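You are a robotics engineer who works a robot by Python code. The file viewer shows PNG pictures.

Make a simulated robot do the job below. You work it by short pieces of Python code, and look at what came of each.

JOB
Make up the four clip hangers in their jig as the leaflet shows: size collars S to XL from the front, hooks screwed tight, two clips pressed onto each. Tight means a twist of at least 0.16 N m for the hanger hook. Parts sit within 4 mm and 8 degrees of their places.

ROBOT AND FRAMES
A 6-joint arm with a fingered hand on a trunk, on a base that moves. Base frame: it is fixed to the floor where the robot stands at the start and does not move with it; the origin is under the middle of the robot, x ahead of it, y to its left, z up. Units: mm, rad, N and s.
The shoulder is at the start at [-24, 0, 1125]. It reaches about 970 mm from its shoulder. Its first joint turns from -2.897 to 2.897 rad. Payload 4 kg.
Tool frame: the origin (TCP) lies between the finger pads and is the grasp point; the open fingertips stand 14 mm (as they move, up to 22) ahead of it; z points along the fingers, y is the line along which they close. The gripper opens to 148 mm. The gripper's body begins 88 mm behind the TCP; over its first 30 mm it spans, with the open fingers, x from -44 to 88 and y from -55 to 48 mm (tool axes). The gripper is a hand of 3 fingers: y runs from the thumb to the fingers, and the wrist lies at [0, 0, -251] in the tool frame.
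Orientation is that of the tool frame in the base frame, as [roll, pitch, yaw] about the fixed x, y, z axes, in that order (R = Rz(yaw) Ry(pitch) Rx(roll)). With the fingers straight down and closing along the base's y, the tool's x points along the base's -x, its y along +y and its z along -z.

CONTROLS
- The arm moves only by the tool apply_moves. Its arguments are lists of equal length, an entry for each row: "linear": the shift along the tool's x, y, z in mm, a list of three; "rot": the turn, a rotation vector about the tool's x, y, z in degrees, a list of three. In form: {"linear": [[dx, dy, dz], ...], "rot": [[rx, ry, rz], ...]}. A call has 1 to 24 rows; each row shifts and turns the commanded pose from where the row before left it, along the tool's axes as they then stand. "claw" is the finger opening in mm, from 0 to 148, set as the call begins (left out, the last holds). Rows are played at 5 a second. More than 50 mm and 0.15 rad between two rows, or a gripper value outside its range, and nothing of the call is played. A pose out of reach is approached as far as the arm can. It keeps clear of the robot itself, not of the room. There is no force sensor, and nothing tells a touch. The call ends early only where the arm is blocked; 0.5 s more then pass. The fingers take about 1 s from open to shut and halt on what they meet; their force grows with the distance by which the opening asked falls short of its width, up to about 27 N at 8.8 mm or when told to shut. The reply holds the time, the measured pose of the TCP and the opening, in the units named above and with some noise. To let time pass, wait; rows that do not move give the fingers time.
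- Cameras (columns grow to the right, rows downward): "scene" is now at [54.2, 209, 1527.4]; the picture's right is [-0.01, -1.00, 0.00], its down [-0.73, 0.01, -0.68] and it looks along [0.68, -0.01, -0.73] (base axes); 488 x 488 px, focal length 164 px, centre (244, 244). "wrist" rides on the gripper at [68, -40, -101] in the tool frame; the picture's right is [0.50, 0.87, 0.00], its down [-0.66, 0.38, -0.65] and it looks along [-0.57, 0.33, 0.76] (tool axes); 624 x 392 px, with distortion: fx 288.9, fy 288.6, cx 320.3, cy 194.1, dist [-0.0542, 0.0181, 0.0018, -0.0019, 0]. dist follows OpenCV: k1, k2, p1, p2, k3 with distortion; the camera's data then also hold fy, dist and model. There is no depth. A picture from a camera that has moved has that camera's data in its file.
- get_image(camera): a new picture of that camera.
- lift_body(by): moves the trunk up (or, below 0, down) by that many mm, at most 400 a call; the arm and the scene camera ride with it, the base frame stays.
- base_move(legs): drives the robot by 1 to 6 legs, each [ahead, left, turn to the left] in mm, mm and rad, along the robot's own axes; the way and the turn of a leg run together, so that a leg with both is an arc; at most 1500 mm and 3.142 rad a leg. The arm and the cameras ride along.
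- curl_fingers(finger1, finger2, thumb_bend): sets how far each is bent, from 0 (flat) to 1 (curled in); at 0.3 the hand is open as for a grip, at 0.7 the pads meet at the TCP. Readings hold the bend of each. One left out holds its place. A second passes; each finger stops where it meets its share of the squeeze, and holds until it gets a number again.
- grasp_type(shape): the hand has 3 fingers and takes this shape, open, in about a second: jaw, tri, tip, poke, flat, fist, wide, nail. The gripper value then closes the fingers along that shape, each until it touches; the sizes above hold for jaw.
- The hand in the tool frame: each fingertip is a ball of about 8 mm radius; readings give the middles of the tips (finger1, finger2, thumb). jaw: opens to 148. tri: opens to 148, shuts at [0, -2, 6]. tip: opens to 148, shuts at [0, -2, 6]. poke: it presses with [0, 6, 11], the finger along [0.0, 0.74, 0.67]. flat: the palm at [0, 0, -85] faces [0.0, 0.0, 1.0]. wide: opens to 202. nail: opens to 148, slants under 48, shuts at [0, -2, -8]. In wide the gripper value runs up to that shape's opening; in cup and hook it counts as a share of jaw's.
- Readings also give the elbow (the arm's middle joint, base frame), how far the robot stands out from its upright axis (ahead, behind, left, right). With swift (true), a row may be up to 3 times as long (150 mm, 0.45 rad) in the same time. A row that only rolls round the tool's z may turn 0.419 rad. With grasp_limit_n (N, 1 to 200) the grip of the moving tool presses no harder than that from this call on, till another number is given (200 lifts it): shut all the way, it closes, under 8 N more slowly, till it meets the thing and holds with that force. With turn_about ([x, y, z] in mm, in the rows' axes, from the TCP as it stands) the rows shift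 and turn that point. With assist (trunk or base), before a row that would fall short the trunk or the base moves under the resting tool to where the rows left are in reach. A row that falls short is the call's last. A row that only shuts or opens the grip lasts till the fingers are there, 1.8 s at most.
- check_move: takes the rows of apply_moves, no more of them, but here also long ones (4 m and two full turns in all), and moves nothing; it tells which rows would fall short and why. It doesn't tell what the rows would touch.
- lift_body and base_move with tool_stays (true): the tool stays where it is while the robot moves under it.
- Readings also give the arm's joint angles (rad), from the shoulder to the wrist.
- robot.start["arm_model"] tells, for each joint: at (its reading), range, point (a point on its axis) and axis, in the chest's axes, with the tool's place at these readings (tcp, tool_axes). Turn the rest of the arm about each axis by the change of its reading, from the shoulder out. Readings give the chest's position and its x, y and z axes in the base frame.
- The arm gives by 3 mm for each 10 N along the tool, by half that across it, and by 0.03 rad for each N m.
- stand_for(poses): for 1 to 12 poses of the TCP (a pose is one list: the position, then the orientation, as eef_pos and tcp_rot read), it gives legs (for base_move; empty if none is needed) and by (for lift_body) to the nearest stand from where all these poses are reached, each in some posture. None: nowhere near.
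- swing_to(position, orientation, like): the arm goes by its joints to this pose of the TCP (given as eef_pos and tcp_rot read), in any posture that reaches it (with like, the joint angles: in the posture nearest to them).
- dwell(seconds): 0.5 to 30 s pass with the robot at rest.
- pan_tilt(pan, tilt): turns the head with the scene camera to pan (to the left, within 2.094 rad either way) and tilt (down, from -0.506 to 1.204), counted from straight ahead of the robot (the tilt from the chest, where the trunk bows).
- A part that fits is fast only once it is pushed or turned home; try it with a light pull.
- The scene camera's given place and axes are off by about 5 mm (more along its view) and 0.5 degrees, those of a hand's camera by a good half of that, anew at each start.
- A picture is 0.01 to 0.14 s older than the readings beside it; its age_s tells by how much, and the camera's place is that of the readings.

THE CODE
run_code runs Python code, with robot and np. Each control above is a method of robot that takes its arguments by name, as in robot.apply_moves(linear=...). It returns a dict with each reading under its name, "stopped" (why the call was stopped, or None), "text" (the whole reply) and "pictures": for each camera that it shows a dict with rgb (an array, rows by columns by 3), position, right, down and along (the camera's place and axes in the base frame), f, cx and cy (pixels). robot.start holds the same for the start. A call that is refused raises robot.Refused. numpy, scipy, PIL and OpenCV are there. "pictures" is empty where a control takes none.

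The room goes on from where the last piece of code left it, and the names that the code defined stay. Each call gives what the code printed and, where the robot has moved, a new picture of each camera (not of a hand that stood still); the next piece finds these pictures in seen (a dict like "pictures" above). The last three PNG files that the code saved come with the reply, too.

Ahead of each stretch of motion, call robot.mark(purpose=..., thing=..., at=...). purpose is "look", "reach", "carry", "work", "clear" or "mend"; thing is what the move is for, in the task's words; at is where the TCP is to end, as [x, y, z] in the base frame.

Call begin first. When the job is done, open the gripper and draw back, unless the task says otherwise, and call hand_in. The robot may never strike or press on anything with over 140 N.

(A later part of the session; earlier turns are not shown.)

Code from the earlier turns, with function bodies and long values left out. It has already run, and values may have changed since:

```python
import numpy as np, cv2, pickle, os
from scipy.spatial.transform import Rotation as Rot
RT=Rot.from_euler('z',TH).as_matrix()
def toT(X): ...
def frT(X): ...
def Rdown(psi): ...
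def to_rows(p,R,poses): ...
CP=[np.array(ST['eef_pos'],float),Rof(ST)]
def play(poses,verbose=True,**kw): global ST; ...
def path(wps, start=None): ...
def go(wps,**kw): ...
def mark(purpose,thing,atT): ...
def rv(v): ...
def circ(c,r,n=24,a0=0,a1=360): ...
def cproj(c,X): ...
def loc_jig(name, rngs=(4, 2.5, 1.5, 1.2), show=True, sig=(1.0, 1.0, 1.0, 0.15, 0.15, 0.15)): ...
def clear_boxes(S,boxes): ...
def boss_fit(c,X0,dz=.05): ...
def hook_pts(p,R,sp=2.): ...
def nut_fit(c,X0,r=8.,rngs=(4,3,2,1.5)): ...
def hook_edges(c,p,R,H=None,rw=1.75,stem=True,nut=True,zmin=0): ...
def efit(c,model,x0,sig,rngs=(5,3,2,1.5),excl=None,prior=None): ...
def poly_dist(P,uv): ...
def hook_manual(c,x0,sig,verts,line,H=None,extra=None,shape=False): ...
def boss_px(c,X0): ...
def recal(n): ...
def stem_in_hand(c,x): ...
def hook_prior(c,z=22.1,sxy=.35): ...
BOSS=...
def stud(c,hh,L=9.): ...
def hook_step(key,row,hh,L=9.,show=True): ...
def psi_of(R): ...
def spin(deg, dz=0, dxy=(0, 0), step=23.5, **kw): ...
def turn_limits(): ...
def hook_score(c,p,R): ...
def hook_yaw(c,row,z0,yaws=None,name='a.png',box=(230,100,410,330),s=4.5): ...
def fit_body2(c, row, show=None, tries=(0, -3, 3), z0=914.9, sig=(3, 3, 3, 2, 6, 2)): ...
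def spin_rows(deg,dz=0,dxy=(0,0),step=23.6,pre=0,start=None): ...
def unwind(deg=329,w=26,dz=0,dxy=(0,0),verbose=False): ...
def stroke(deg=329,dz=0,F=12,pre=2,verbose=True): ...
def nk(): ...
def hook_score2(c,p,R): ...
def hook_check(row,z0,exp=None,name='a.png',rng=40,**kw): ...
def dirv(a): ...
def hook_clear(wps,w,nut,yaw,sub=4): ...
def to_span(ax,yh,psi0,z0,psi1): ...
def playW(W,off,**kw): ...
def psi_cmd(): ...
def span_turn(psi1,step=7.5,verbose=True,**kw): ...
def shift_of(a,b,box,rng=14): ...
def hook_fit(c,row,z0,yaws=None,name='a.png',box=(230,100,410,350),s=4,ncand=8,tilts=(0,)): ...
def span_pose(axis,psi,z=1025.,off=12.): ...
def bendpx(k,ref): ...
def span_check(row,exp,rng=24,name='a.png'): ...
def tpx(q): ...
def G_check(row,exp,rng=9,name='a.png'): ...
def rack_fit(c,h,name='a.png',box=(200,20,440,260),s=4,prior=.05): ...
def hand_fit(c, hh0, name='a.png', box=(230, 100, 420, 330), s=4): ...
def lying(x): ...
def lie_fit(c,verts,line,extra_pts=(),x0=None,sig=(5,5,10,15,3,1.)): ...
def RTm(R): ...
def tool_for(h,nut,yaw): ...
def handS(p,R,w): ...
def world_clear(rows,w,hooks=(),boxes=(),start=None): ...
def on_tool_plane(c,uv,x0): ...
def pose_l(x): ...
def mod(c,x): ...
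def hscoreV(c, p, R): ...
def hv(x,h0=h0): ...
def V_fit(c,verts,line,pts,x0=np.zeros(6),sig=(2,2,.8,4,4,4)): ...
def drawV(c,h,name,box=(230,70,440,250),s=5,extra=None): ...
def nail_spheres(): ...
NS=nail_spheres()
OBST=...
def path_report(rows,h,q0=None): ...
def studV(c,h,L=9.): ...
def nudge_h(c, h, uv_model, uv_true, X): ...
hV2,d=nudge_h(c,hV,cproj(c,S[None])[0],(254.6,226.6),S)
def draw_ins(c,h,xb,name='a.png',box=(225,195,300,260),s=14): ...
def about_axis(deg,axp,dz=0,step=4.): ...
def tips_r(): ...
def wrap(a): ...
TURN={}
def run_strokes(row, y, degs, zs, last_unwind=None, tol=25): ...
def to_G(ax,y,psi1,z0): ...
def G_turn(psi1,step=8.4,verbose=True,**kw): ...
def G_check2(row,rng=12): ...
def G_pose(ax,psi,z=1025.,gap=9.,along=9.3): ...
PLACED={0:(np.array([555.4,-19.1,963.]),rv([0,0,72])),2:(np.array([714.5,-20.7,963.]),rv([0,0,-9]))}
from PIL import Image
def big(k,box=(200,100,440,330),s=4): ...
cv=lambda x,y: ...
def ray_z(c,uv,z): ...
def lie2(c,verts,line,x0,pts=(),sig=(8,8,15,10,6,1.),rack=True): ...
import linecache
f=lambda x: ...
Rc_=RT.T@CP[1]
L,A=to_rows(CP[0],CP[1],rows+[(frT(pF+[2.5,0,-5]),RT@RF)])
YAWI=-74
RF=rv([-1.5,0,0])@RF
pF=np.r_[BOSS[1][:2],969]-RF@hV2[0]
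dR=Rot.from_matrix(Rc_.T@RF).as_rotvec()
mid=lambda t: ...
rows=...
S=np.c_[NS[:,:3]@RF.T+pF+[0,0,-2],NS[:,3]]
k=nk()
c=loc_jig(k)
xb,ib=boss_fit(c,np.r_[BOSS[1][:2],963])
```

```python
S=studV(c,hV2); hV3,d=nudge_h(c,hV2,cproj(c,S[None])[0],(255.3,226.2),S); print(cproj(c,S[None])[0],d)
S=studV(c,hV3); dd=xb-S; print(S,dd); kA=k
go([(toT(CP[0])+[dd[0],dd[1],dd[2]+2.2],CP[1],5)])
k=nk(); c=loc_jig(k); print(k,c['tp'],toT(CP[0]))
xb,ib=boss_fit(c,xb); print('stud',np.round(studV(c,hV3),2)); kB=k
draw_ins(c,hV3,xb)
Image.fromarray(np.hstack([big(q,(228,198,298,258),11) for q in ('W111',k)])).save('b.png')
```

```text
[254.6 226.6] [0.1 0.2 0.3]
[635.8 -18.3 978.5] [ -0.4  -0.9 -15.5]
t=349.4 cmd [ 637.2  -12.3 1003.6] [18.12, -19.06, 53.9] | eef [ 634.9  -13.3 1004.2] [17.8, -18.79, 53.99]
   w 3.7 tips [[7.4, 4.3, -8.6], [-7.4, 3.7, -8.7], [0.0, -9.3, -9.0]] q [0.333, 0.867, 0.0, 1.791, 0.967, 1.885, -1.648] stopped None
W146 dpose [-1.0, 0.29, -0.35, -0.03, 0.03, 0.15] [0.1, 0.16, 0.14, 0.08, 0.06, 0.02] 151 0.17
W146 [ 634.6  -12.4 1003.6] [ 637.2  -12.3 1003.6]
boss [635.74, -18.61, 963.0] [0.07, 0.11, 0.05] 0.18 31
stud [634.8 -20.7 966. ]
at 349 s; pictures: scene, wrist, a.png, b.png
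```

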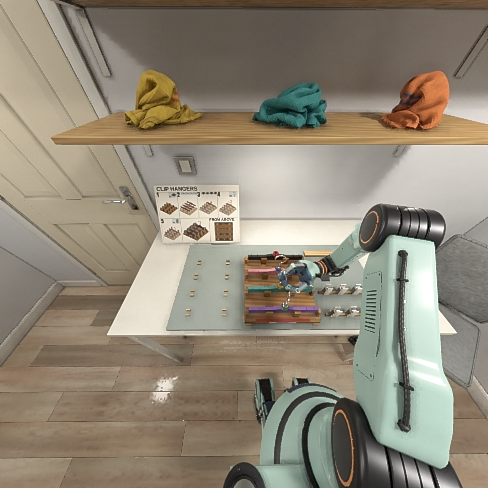

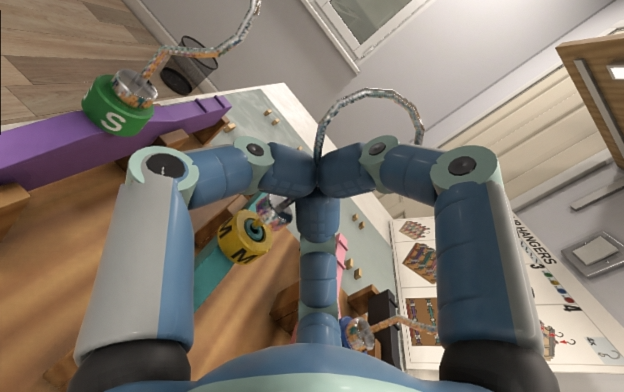

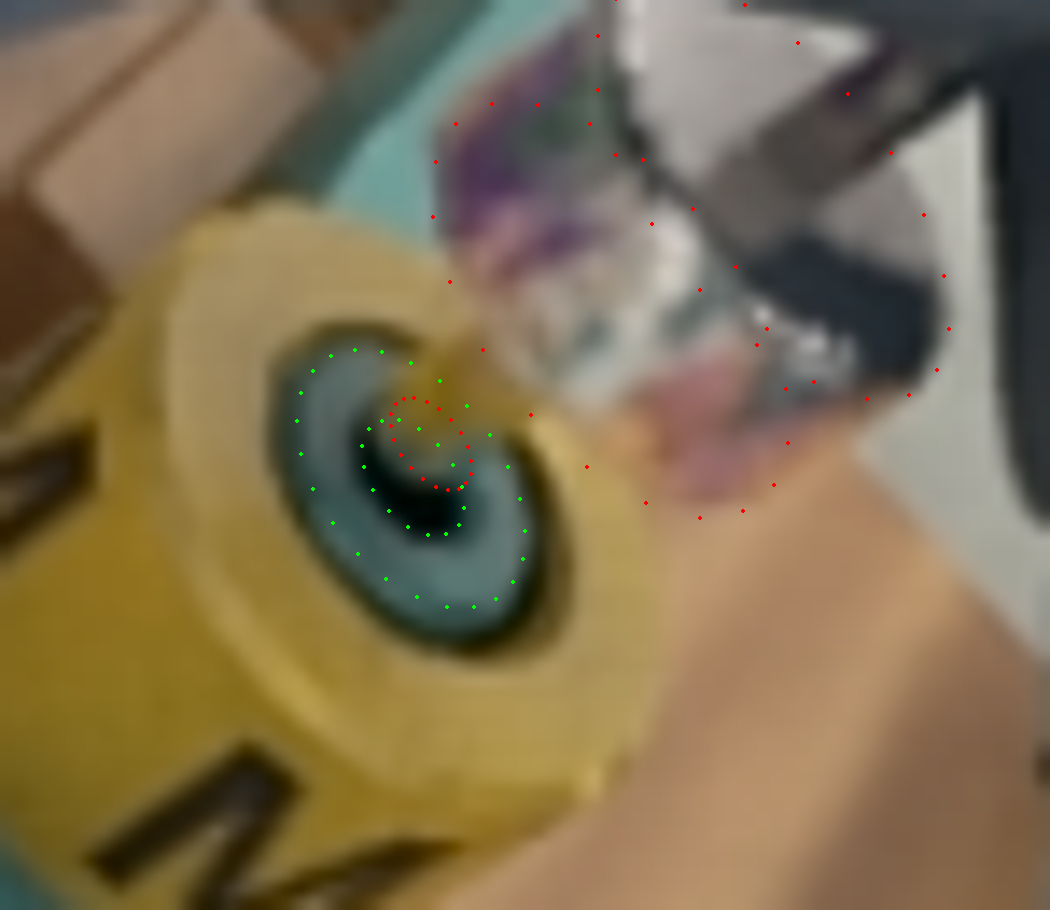

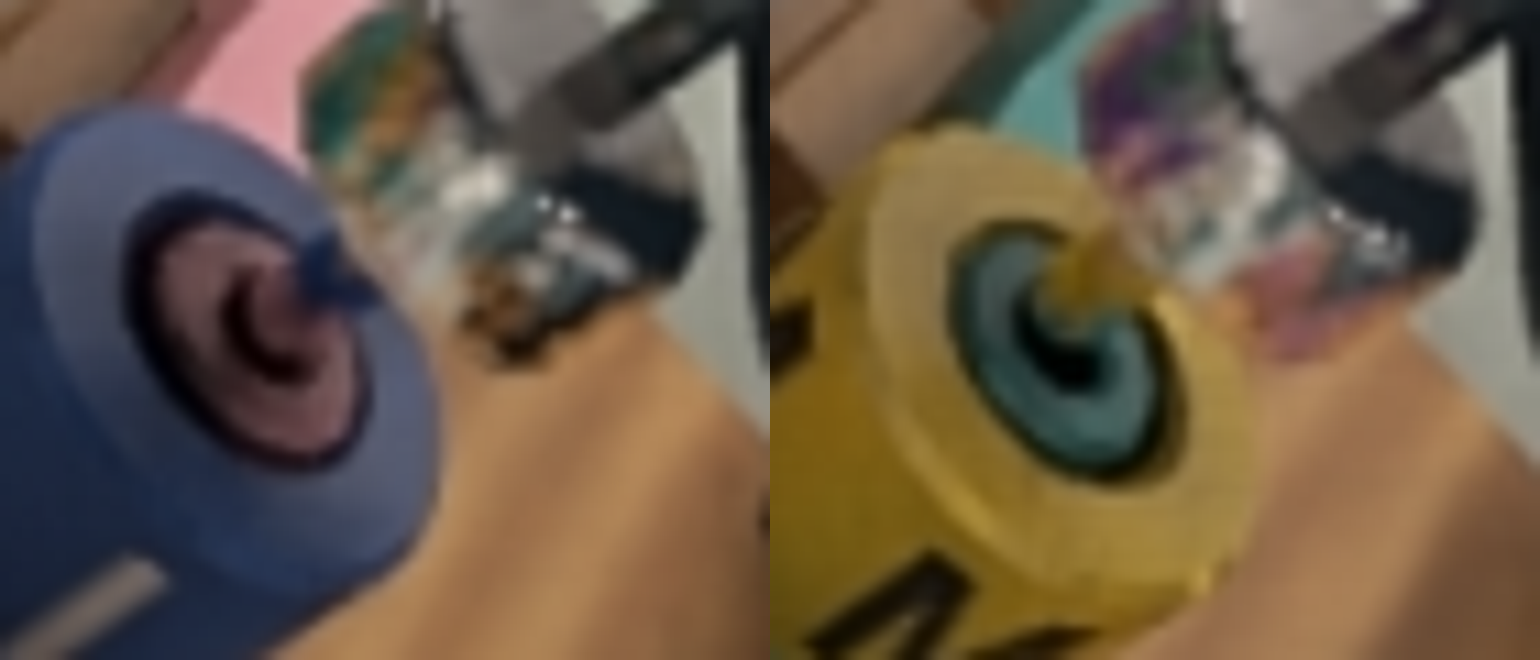

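```python
p=toT(CP[0])
go([(p+[.8,1.5,-.4],CP[1],2),(p+[.8,1.5,-2.0],CP[1],1.6)])
k=nk(); c=loc_jig(k); print(k,c['tp'],toT(CP[0]))
xb2,ib=boss_fit(c,xb); print('stud',np.round(studV(c,hV3),2)); kB=k
draw_ins(c,hV3,xb2)
Image.fromarray(np.hstack([big(q,(228,198,298,258),7) for q in ('W111','W112',k)])).save('b.png')
```

```text
t=350.1 cmd [ 638.   -10.8 1001.6] [18.12, -19.06, 53.9] | eef [ 635.7  -11.2 1001.3] [17.81, -18.78, 53.99]
   w 3.7 tips [[7.4, 4.3, -8.6], [-7.4, 3.7, -8.7], [0.0, -9.3, -9.0]] q [0.33, 0.874, 0.0, 1.787, 0.969, 1.883, -1.648] stopped None
W147 dpose [-0.37, -0.11, -0.2, 0.01, 0.04, 0.16] [0.1, 0.16, 0.13, 0.08, 0.05, 0.02] 154 0.25
W147 [ 635.4  -11.3 1001.3] [ 638.   -10.8 1001.6]
boss [635.57, -19.1, 963.0] [0.07, 0.12, 0.05] 0.25 33
stud [635.6 -19.5 963.6]
at 350 s; pictures: scene, wrist, a.png, b.png
```

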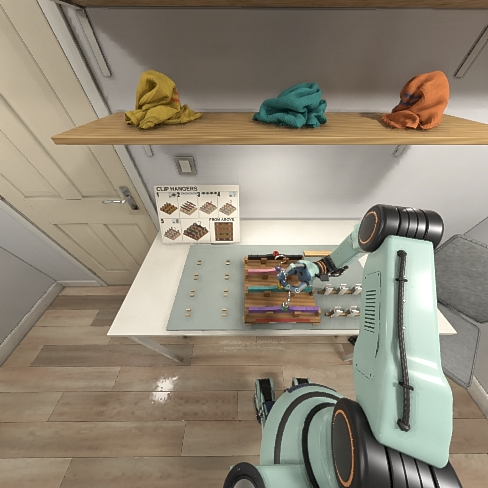

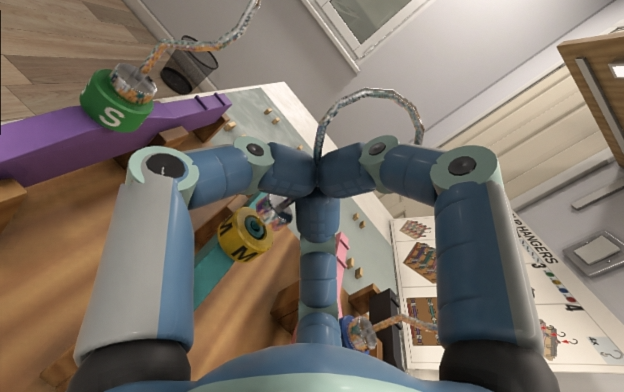

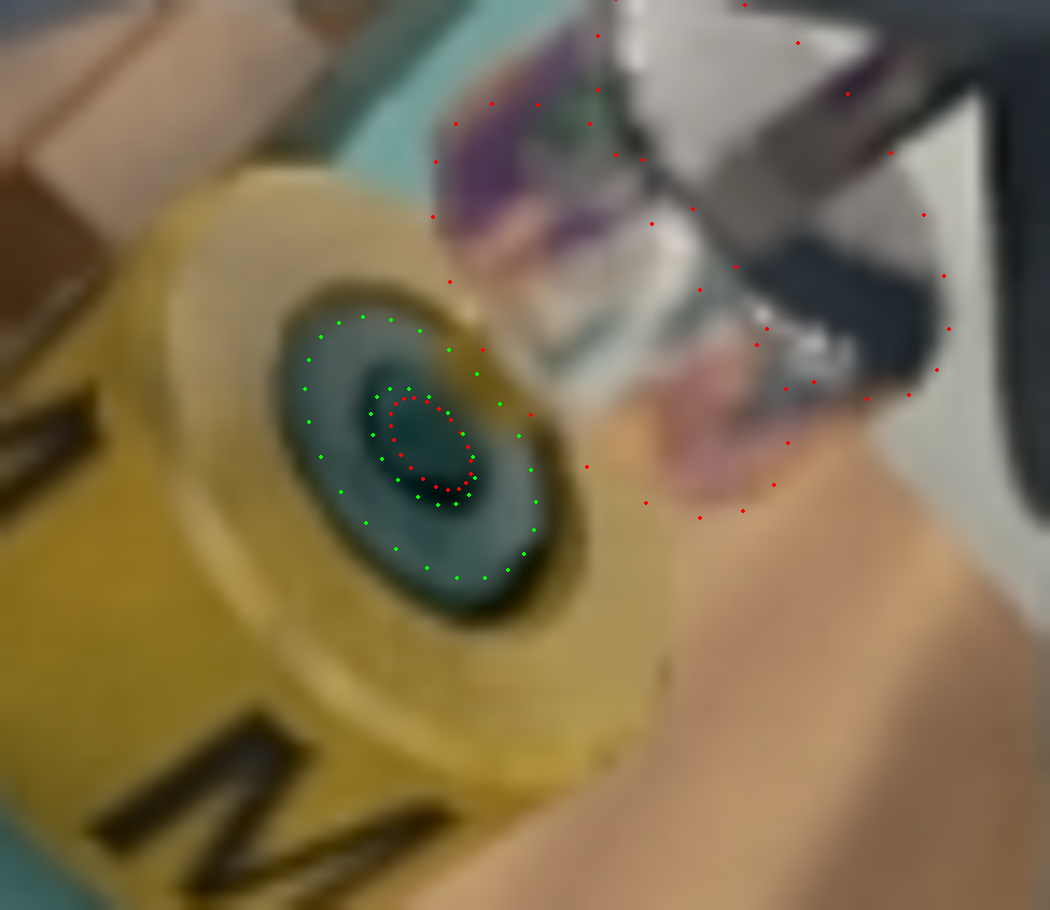

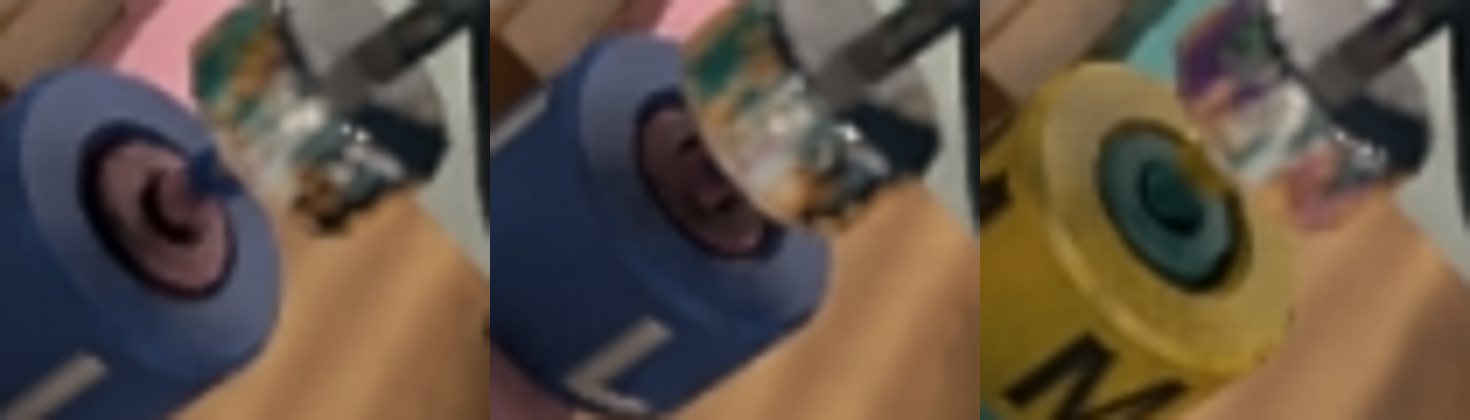

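```python
p=toT(CP[0]); mark('work','start the hook in the M hanger',p+[0,0,-5])
go([(p+[0,.2,-5.2],CP[1],1.3)])
k=nk(); c=loc_jig(k); print(k,c['tp'],toT(CP[0])); print('nut above boss',np.round(studV(c,hV3,0)-xb2,2))
print('hook shift in picture',shift_of(kB,k,(275,200,295,226),6),shift_of(kB,k,(335,84,420,120),6))
Image.fromarray(np.vstack([np.hstack([big(q,(228,198,298,258),9) for q in ('W113',k)]),np.hstack([big(q,(230,75,440,255),3) for q in ('W113',k)])])).save('b.png')
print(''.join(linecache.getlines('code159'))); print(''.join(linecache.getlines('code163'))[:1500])
```

```text
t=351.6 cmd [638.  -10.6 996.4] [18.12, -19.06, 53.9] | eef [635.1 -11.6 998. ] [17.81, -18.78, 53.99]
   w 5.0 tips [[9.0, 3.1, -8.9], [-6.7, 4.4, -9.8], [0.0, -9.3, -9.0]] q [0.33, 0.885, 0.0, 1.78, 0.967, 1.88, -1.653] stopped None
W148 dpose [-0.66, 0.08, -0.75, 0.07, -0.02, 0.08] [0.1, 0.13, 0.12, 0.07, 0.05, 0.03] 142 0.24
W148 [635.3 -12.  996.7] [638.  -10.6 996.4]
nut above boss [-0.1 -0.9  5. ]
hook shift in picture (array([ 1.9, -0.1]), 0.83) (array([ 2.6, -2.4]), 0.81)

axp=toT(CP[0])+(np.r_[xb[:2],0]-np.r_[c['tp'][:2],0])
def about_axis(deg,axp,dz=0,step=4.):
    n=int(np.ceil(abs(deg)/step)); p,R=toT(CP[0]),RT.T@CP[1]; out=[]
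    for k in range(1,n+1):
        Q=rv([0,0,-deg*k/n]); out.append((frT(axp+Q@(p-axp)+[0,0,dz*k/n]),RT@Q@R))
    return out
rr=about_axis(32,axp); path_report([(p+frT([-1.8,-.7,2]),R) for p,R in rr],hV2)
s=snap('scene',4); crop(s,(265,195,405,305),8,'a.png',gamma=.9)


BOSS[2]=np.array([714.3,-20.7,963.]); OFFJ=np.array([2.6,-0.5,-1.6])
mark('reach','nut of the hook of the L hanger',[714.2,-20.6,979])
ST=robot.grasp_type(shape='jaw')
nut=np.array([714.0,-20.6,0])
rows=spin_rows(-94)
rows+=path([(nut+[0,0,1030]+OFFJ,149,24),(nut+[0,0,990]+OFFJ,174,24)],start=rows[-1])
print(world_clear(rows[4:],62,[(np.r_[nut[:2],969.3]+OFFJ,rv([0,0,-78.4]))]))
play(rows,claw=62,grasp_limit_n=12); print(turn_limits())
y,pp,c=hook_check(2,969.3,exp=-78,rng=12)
at 352 s; pictures: scene, wrist, b.png
```

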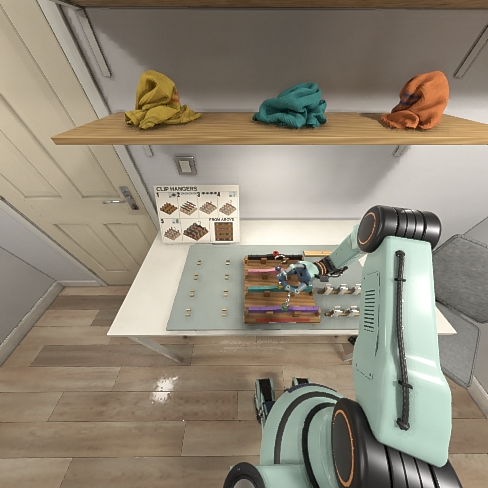

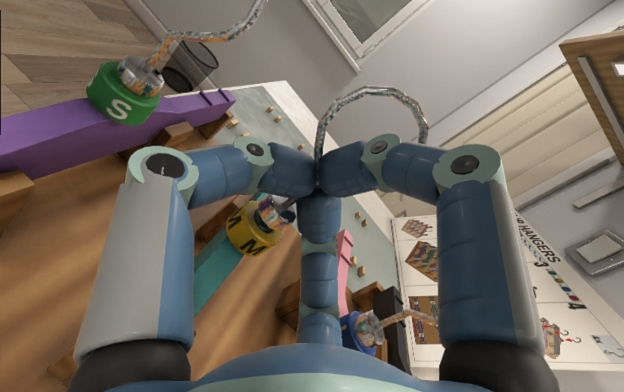

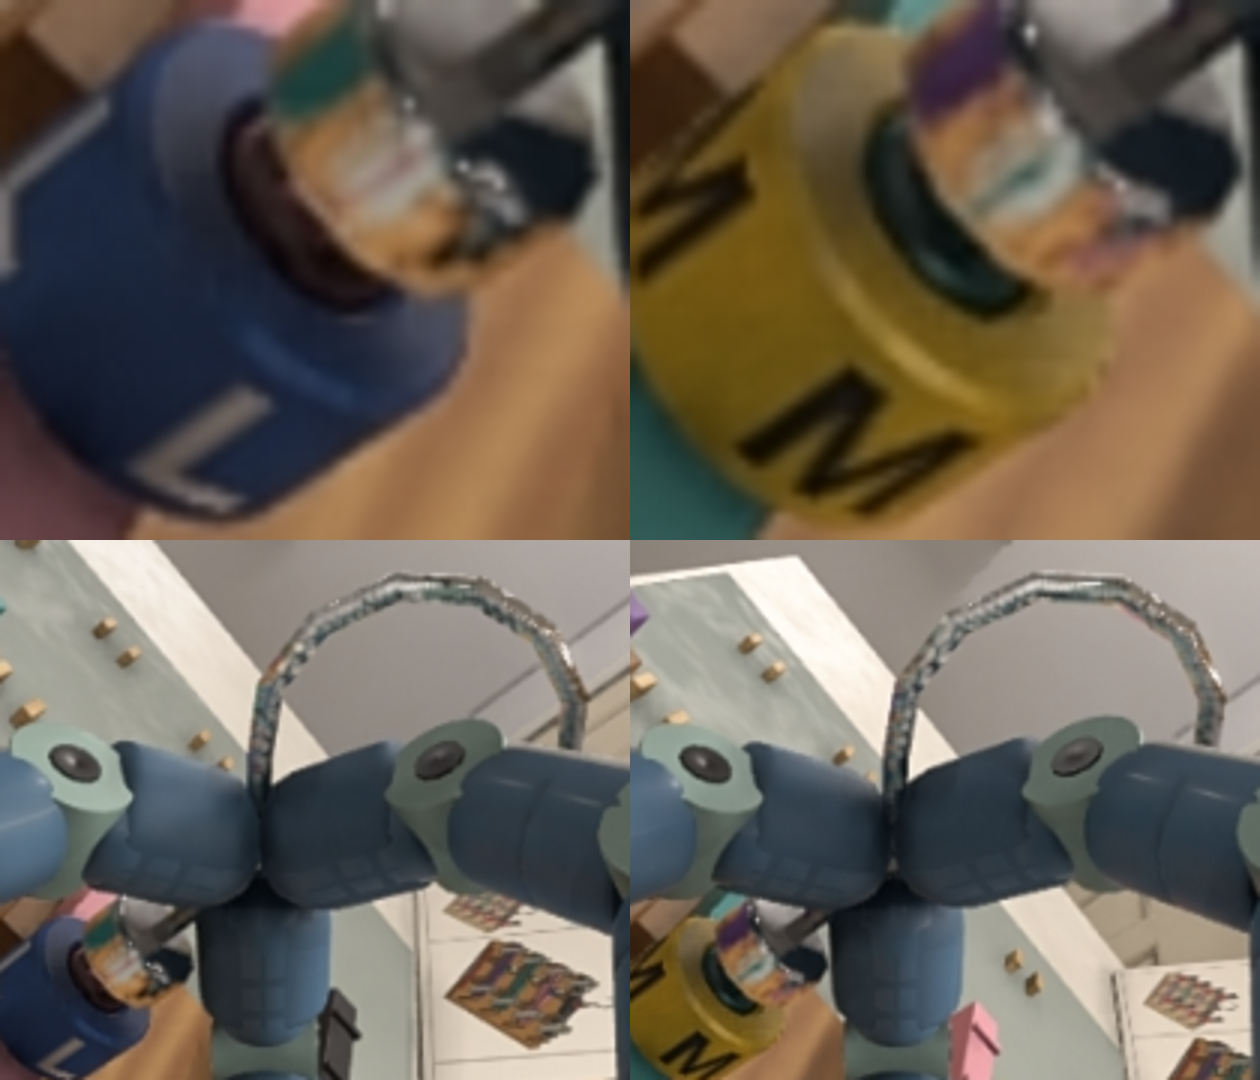

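```python
kC=k; mark('work','light pull on the hook of the M hanger',toT(CP[0])+[0,0,4])
go([(toT(CP[0])+[0,0,4.5],CP[1],1.5)])
k=nk(); c=loc_jig(k); print(k,c['tp'],toT(CP[0]))
print('collar shift',shift_of(kC,k,(228,215,262,252),10),'nut',shift_of(kC,k,(262,200,290,226),8))
Image.fromarray(np.vstack([np.hstack([big(q,(215,188,305,268),7) for q in (kC,k)]),np.hstack([big(q,(215,188,305,268),7) for q in ('W114','W115')])])).save('b.png')
```

```text
t=352.6 cmd [ 638.   -10.6 1000.9] [18.12, -19.06, 53.9] | eef [ 635.5   -8.9 1002. ] [17.58, -18.56, 54.07]
   w 4.0 tips [[7.8, 4.3, -9.9], [-7.9, 3.8, -8.5], [-0.2, -10.3, -9.3]] q [0.33, 0.876, 0.0, 1.785, 0.97, 1.881, -1.649] stopped None
W149 dpose [0.65, -0.58, -0.12, -0.04, 0.02, 0.2] [0.09, 0.11, 0.11, 0.06, 0.05, 0.02] 138 0.15
W149 [ 635.6  -10.6 1000.6] [ 638.   -10.6 1000.9]
collar shift (array([-2. , -0.6]), 0.96) nut (array([-2.1, -0.6]), 0.88)
at 353 s; pictures: scene, wrist, b.png
```

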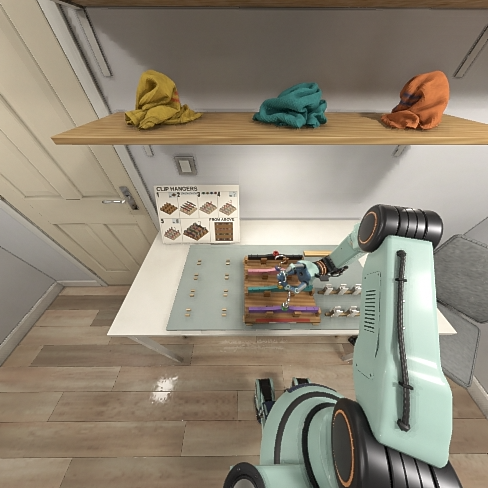

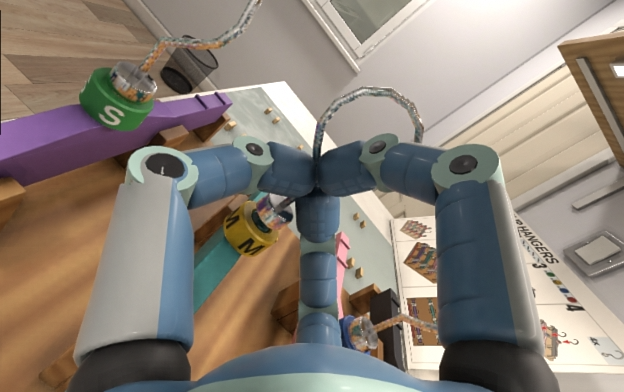

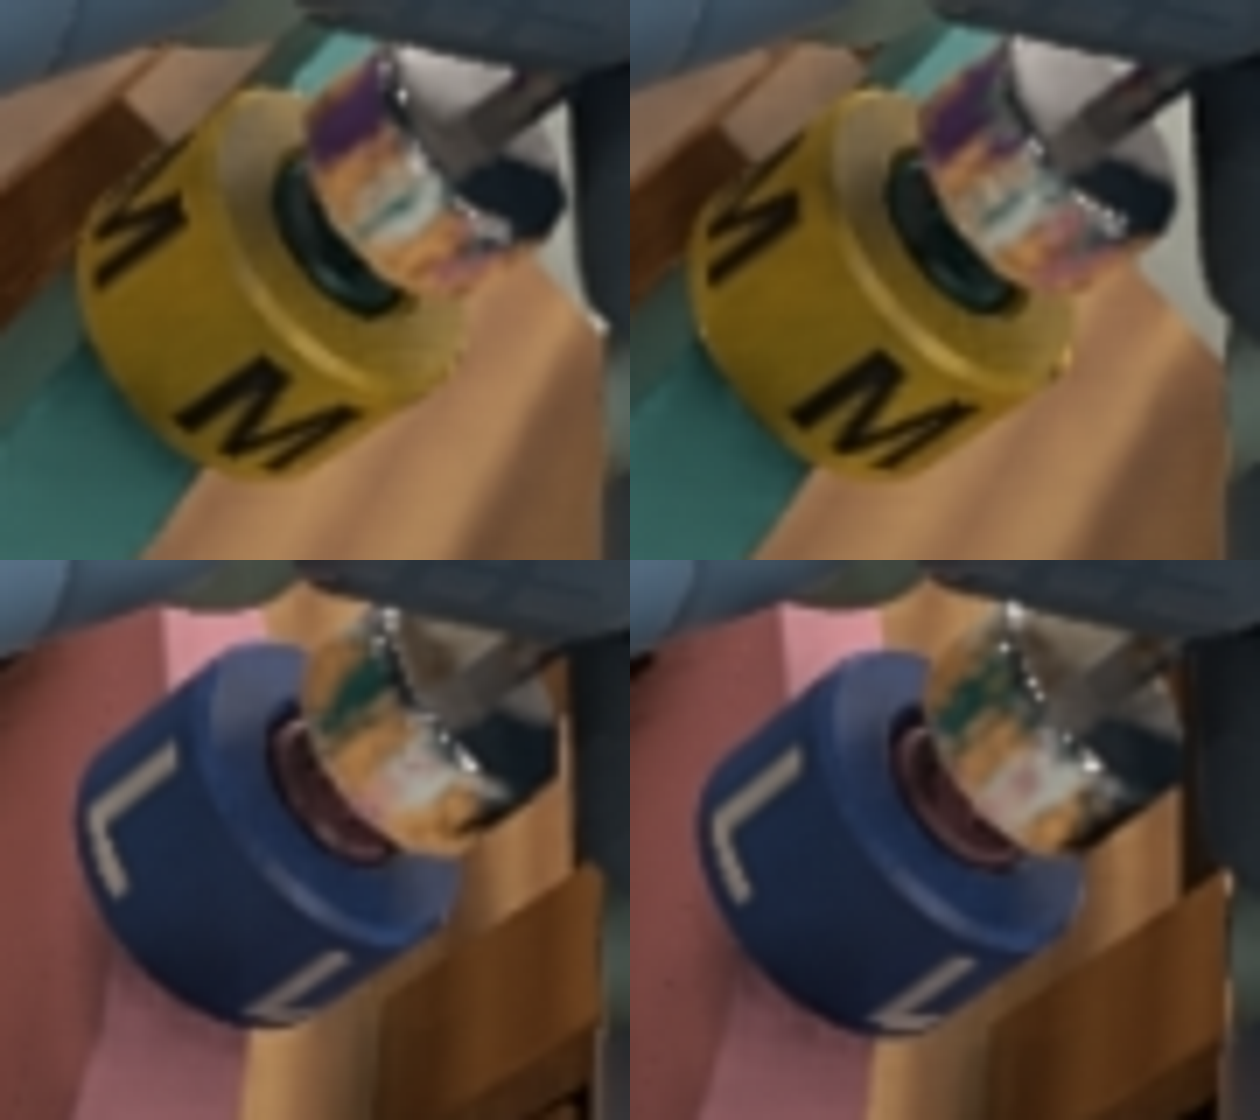

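```python
p=toT(CP[0])+[0,0,-3.6]
RH=RT.T@CP[1]; Rv=RT.T@Rdown(50); dR=Rot.from_matrix(RH.T@Rv).as_rotvec(); print(np.degrees(np.linalg.norm(dR)))
mid=lambda t:RT@RH@Rot.from_rotvec(dR*t).as_matrix()
top=np.array([638.3,-19.6,1072])
st=(frT(p),CP[1].copy())
rowsR=[st]*2+path([(p-RH[:,2]*26+[-2,0,0],CP[1],13),(p-RH[:,2]*48+[-8,0,52],mid(.25),30),(top+[0,-22,4],mid(.65),30),(top,mid(1.),30)],start=st)
NS14=NS.copy(); rr=np.hypot(NS[:,0],NS[:,1]); m=np.arange(len(NS))<60; sc=1+np.where(m&(NS[:,2]>-60),5,0)/np.maximum(rr,1); NS14[:,:2]*=sc[:,None]
HKS=[np.vstack([hook_pts(np.r_[xb[:2],969.5],rv([0,0,-74]),2.)]),hook_pts(*PLACED[0],2.),hook_pts(*PLACED[2],2.)]
col2=np.vstack([circ([714.5,-20.7,z],12,24)[:,:3] for z in (950,956,962)]+[circ([714.5,-20.7,970],8.2,16)[:,:3]])
for q,R in rowsR:
    S=NS14[:,:3]@(RT.T@R).T+toT(q)-[2.5,0,0]
    print(np.round(toT(q)).tolist(),[round(float((np.linalg.norm(S[:,None]-Pk[None],axis=2)-NS14[:,3:4]-r0).min())) for Pk,r0 in zip(HKS+[col2],(1.7,1.7,1.7,0))],round(clear_boxes(np.c_[S,NS14[:,3]],[b for i,b in enumerate(OBST) if i not in(4,15,21)])))
L,A=to_rows(CP[0],CP[1],rowsR); print(len(rowsR),robot.check_move(linear=L,rot=A)['text'][:200])
```

```text
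94.26013456002975
[638.0, -11.0, 997.0] [0, 33, 18, 4] 8
[638.0, -11.0, 997.0] [0, 33, 18, 4] 8
[641.0, -23.0, 996.0] [6, 41, 23, 10] 5
[645.0, -35.0, 996.0] [16, 50, 29, 18] 2
[645.0, -42.0, 1012.0] [22, 51, 28, 31] 22
[646.0, -49.0, 1029.0] [24, 56, 24, 48] 47
[646.0, -56.0, 1046.0] [32, 64, 30, 68] 71
[644.0, -53.0, 1052.0] [30, 64, 31, 76] 78
[643.0, -50.0, 1058.0] [29, 64, 34, 83] 85
[641.0, -47.0, 1064.0] [30, 65, 38, 91] 92
[640.0, -44.0, 1070.0] [31, 67, 44, 99] 99
[638.0, -42.0, 1076.0] [33, 68, 50, 107] 106
[638.0, -37.0, 1075.0] [31, 66, 50, 108] 106
[638.0, -33.0, 1074.0] [28, 65, 50, 109] 106
[638.0, -28.0, 1074.0] [27, 63, 50, 110] 106
[638.0, -24.0, 1073.0] [25, 62, 51, 112] 107
[638.0, -20.0, 1072.0] [24, 60, 53, 113] 107
17 every row is in reach
fingertips at the last pose, as now bent (base frame): [[607.0, 174.0, 1082.0], [622.0, 168.0, 1081.0], [609.0, 158.0, 1081.0]]
at 353 s; pictures: scene, wrist
```

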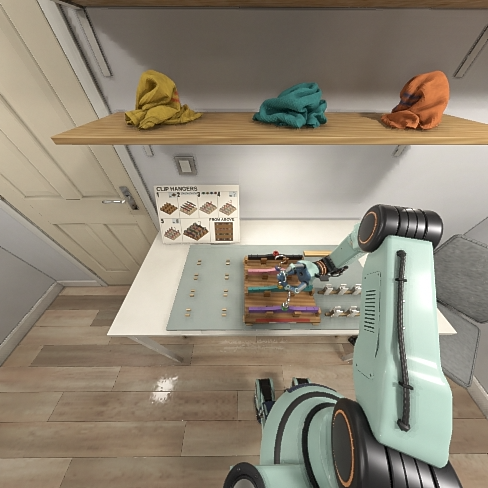

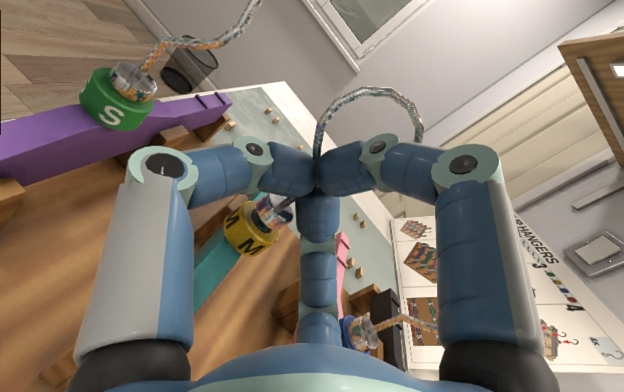

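```python
Rv=RT.T@Rdown(110); dR=Rot.from_matrix(RH.T@Rv).as_rotvec(); print(np.degrees(np.linalg.norm(dR)))
rowsR=[st]*2+path([(p-RH[:,2]*26+[-4,0,7],CP[1],13),(p-RH[:,2]*48+[-8,0,52],mid(.2),30),(top+[0,-22,4],mid(.6),30),(top,mid(1.),30)],start=st)
cl=[]
for q,R in rowsR:
    S=NS14[:,:3]@(RT.T@R).T+toT(q)-[2.5,0,0]
    cl.append([round(float((np.linalg.norm(S[:,None]-Pk[None],axis=2)-NS14[:,3:4]-r0).min())) for Pk,r0 in zip(HKS+[col2],(1.7,1.7,1.7,0))]+[round(clear_boxes(np.c_[S,NS14[:,3]],[b for i,b in enumerate(OBST) if i not in(4,15,21)]))])
print(np.array(cl).T)
L,A=to_rows(CP[0],CP[1],rowsR); t=robot.check_move(linear=L,rot=A)['text']; print(len(rowsR),t[:200])
if t.startswith('every') and np.array(cl)[2:].min()>=3:
    go([(p,CP[1],2)],verbose=False)
    mark('clear','hook of the M hanger',top)
    play(rowsR,claw=14,grasp_limit_n=12)
    y,pp,c=hook_check(1,969.5,exp=-74,rng=24)
```

```text
112.28103252938745
[[  0   0   5  15  22  25  32  29  27  26  26  27  29  27  26  24  24  24  24]
 [ 33  33  38  46  51  58  67  67  68  69  71  72  72  69  67  64  60  55  51]
 [ 18  18  23  30  22  16  18  17  18  23  29  37  45  49  52  55  59  62  66]
 [  4   4  11  19  29  44  62  69  77  84  92 100 107 109 111 113 115 116 116]
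 [  8   8   8   8  26  47  70  77  83  89  95 100 105 105 105 105 106 106 107]]
19 every row is in reach
fingertips at the last pose, as now bent (base frame): [[604.0, 165.0, 1082.0], [617.0, 175.0, 1081.0], [619.0, 159.0, 1081.0]]
t=358.4 cmd [ 638.3  -19.6 1072. ] [110.0, -0.0, 0.0] | eef [ 634.   -19.6 1071.7] [109.65, 0.0, 0.16]
   w 13.8 tips [[13.1, 6.8, -7.9], [-13.5, 7.1, -8.3], [-0.1, -14.8, -8.2]] q [-0.176, -0.01, 0.0, 2.068, -0.024, 0.955, -1.726] stopped None
W150 tcp [ 634.6  -19.4 1072.5] hook yaw -73.1 nut [634.5 -19.4] z 5.97 tilt -0.2 score 8.52 psi 109.81
at 358 s; pictures: scene, wrist, a.png
```

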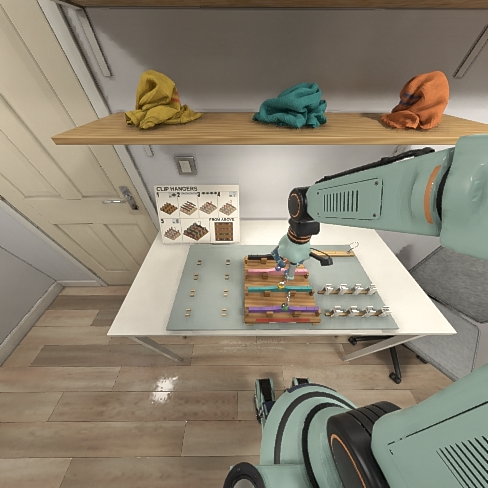

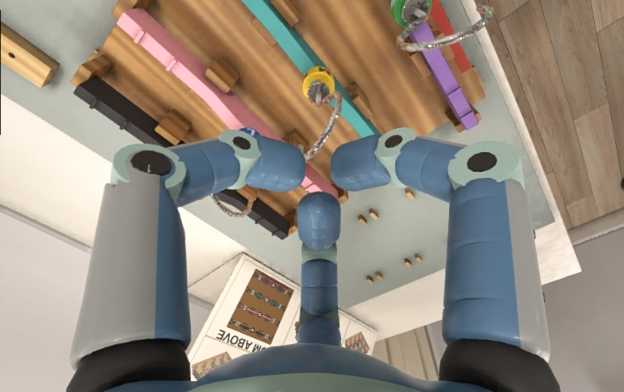

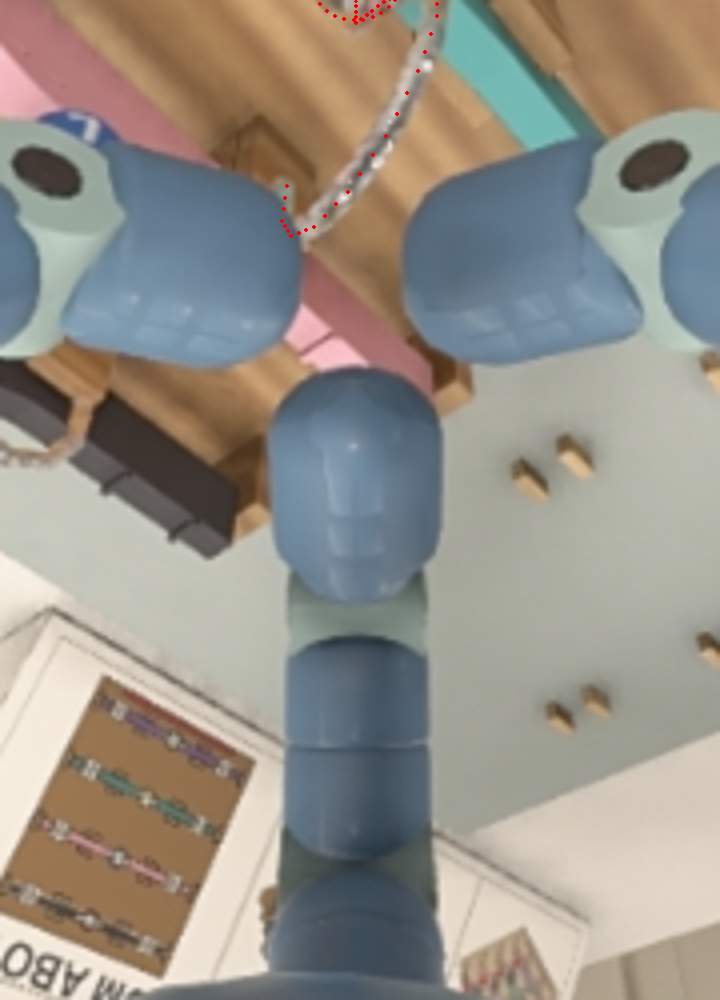

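```python
c1=dict(c); y0,p0_=hook_fit(c1,0,963.,np.arange(64,82,3),name='a.png',box=(380,0,510,70),s=7,tilts=(0,-2,2)); PLACED[0]=c1['hook']
print('back end',np.round(hook_pts(*PLACED[0],2.)[np.argmax(hook_pts(*PLACED[0],2.)[:,0])],1))
BOSS[1]=np.array([635.0,-19.4,963.]); axp=np.r_[634.8,-19.4,0]
for w in (13,18,20,22,25):
    print(w,[world_clear([(frT(axp+[0,0,z]),Rdown(a)) for a in range(-150,180,3)],w,[PLACED[0]])[0] for z in (978.5,976.3)],world_clear([(frT(axp+[0,0,977]),Rdown(a)) for a in range(-150,180,3)],w,[PLACED[2]])[0])
for w in (44,50,60):
    rows=[(frT(axp+[0,0,z]),Rdown(167)) for z in range(1066,978,-3)]
    print(w,[world_clear(rows,w,[h_])[0] for h_ in (c['hook'],PLACED[0],PLACED[2])])
print(turn_limits())
```

```text
hook yaw 72.4 nut [555.7 -19.1] z 0.54 tilt 0.2 score 8.21 psi 109.81
back end [ 575.8  -25.4 1017.9]
13 [np.float64(3.0), np.float64(3.0)] 19.1
18 [np.float64(1.2), np.float64(1.1)] 19.1
20 [np.float64(0.5), np.float64(0.3)] 19.1
22 [np.float64(-0.3), np.float64(-0.5)] 19.1
25 [np.float64(-1.4), np.float64(-1.6)] 18.6
44 [np.float64(5.2), np.float64(26.9), np.float64(10.9)]
50 [np.float64(7.5), np.float64(27.3), np.float64(9.4)]
60 [np.float64(11.7), np.float64(27.7), np.float64(6.9)]
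["joints allow a turn about the tool's z of: [4.712, -1.222]"]
at 358 s; pictures: a.png
```

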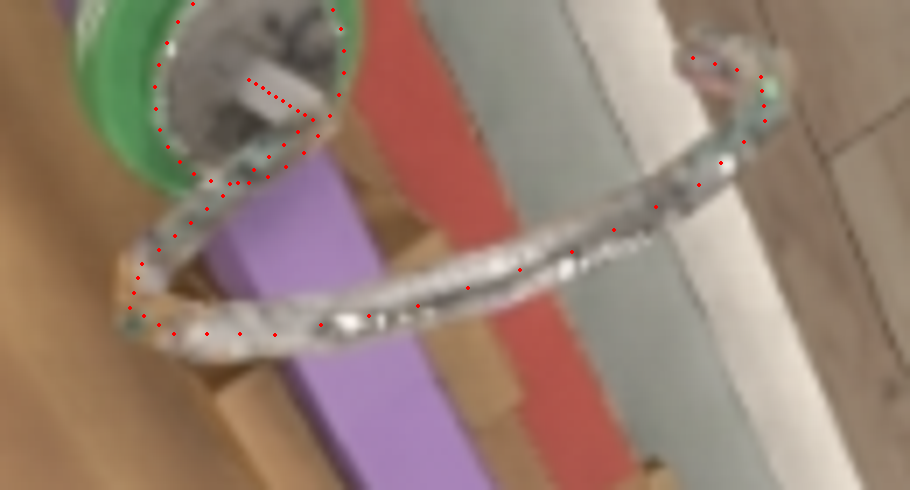

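```python
OFFJ=np.array([3.6,-0.2,-1.5]); nut=np.array([634.9,-19.4,0])
mark('reach','nut of the hook of the M hanger',nut+[0,0,979])
ST=robot.grasp_type(shape='jaw')
rows=path([(nut+[0,0,1066]+OFFJ,167,24),(nut+[0,0,990]+OFFJ,167,20)])
print(len(rows))
play(rows,claw=48,grasp_limit_n=12); print(turn_limits())
y,pp,c=hook_check(1,969.,exp=-73,rng=12); print(toT(CP[0])-c['tp'],pp-c['tp'])
```

```text
12
t=362.2 cmd [638.5 -19.6 988.5] [167.0, 0.0, 0.0] | eef [635.5 -20.5 989.3] [166.71, -0.23, -0.06]
   w 48.3 tips [[28.1, 16.0, 6.2], [-27.7, 15.5, 6.2], [0.1, -31.4, 6.1]] q [-0.175, 0.133, 0.0, 2.168, -0.035, 0.714, -2.712] stopped None
["joints allow a turn about the tool's z of: [5.585, -0.175]"]
W151 tcp [635.6 -18.9 988.9] hook yaw -77.2 nut [635.4 -19.3] z 5.04 tilt -0.3 score 9.12 psi 166.9
[ 2.9 -0.7 -0.4] [ -0.2  -0.4 -20.9]
at 362 s; pictures: scene, wrist, a.png
```

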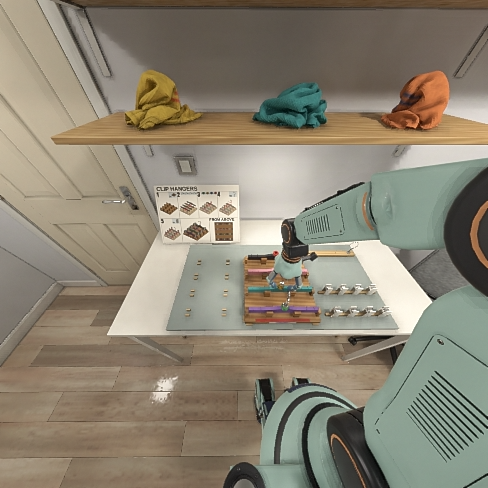

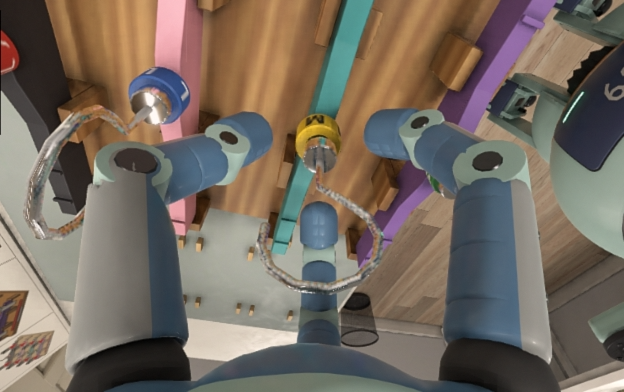

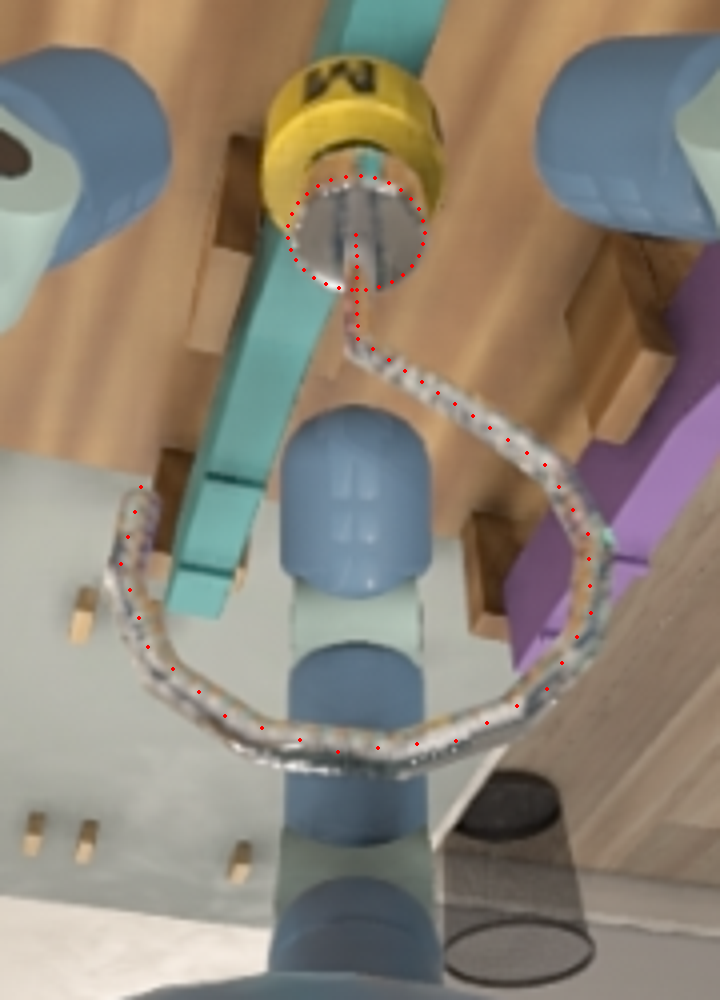

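```python
def run_strokes(row,y,degs,zs,last_unwind=None,tol=25,w=25):
    for i,(d,z) in enumerate(zip(degs,zs)):
        stroke(d,dz=z-(toT(CP[0])[2]-OFFJ[2]),verbose=False); r=tips_r(); pe=toT(np.array(ST['eef_pos']))
        y1,pp,c=hook_check(row,963+max(0,5.5-TURN[row]/360*1.2-d/360*1.2),exp=wrap(y-d+4),rng=24,name='a.png')
        turned=d-wrap(y1-(y-d)); TURN[row]+=turned; y=y1
        print('  stroke',d,'turned',round(turned),'total',round(TURN[row]),'tips',r,'w',ST['grip_width'],'eef',pe,'t',ST['clock'])
        if r.min()<10.5 or r.max()>17.5 or abs(turned-d)>tol: print('STOP'); return y,False
        nxt=degs[i+1] if i+1<len(degs) else last_unwind
        if nxt: unwind(nxt,w=w)
    return y,True
OFFJ=np.array([3.1,-0.4,-1.5]); nut=np.array([635.3,-19.3,0]); TURN[1]=0.
go([(nut+[0,0,982]+OFFJ,170,8),(nut+[0,0,978.6]+OFFJ,174,3)],claw=22)
mark('work','screw the hook into the M hanger',nut+[0,0,976.3])
y,ok=run_strokes(1,-75.,[329,329],[977.7,977.0],w=22)
```

```text
t=363.4 cmd [638.4 -19.7 977.1] [174.0, 0.0, 0.0] | eef [634.9 -18.3 978.5] [173.93, 0.2, -0.08]
   w 21.1 tips [[15.6, 9.7, 4.7], [-15.6, 8.8, 5.3], [-0.2, -18.7, 6.3]] q [-0.176, 0.15, 0.0, 2.183, -0.04, 0.674, -2.829] stopped None
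W152 tcp [635.2 -19.6 976.3] hook yaw -35.1 nut [634.9 -20.6] z 4.22 tilt -0.3 score 8.05 psi -155.2
  stroke 329 turned 320 total 320 tips [15.2 13.2 12.6] w 12.7 eef [635.5 -20.4 976. ] t 367.3
W153 tcp [634.9 -18.8 975.3] hook yaw 3.9 nut [635.1 -19.5] z 2.41 tilt -0.3 score 8.11 psi -155.07
  stroke 329 turned 321 total 641 tips [14.2 13.6 13.3] w 12.9 eef [634.8 -18.3 976.7] t 375.3
at 375 s; pictures: scene, wrist, a.png
```

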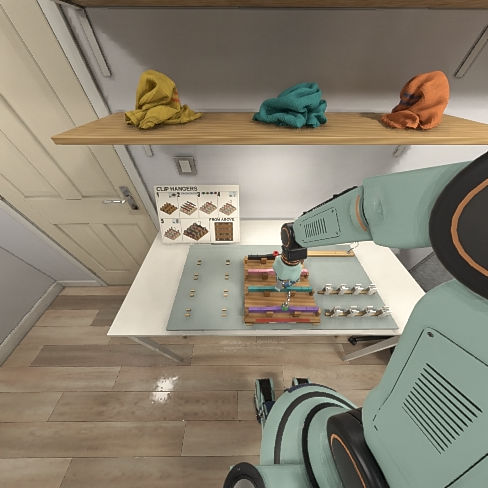

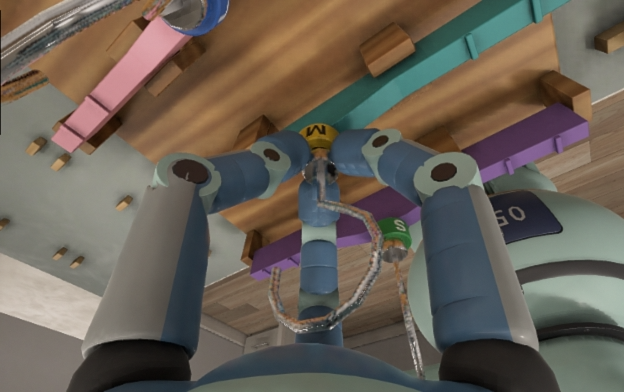

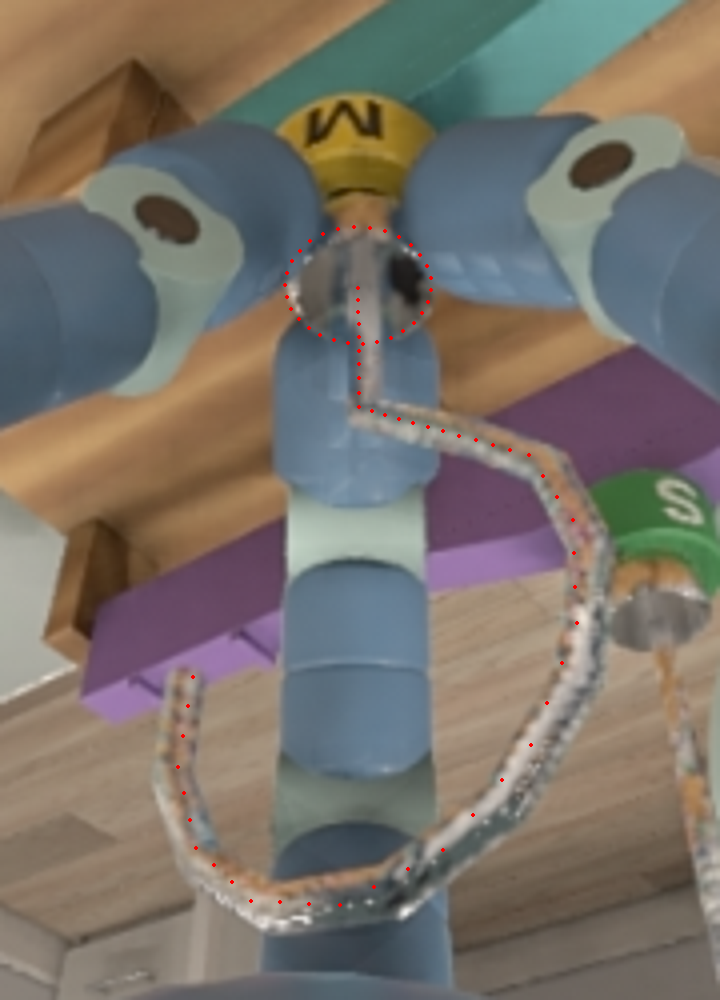

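```python
unwind(329,w=22)
y,ok=run_strokes(1,y,[329,329,329],[977.0,976.9,976.8],w=22)
```

```text
W154 tcp [635.1 -18.8 975.8] hook yaw 40.3 nut [634.7 -18.8] z 1.91 tilt 0.1 score 7.67 psi -155.14
  stroke 329 turned 324 total 965 tips [14.3 12.9 12.8] w 13.1 eef [636.1 -18.7 975.6] t 383.4
W155 tcp [634.8 -19.6 975.8] hook yaw 79.8 nut [634.  -19.2] z 0.6 tilt -0.4 score 6.65 psi -155.19
  stroke 329 turned 321 total 1285 tips [13.  13.5 13.4] w 13.2 eef [635. -20. 976.] t 391.6
W156 tcp [635.1 -19.9 975.6] hook yaw 121.0 nut [633.6 -19.2] z -1.15 tilt -0.6 score 7.05 psi -154.98
  stroke 329 turned 319 total 1604 tips [14.1 14.1 13.4] w 12.8 eef [634.8 -20.9 975.4] t 399.7
at 400 s; pictures: scene, wrist, a.png
```

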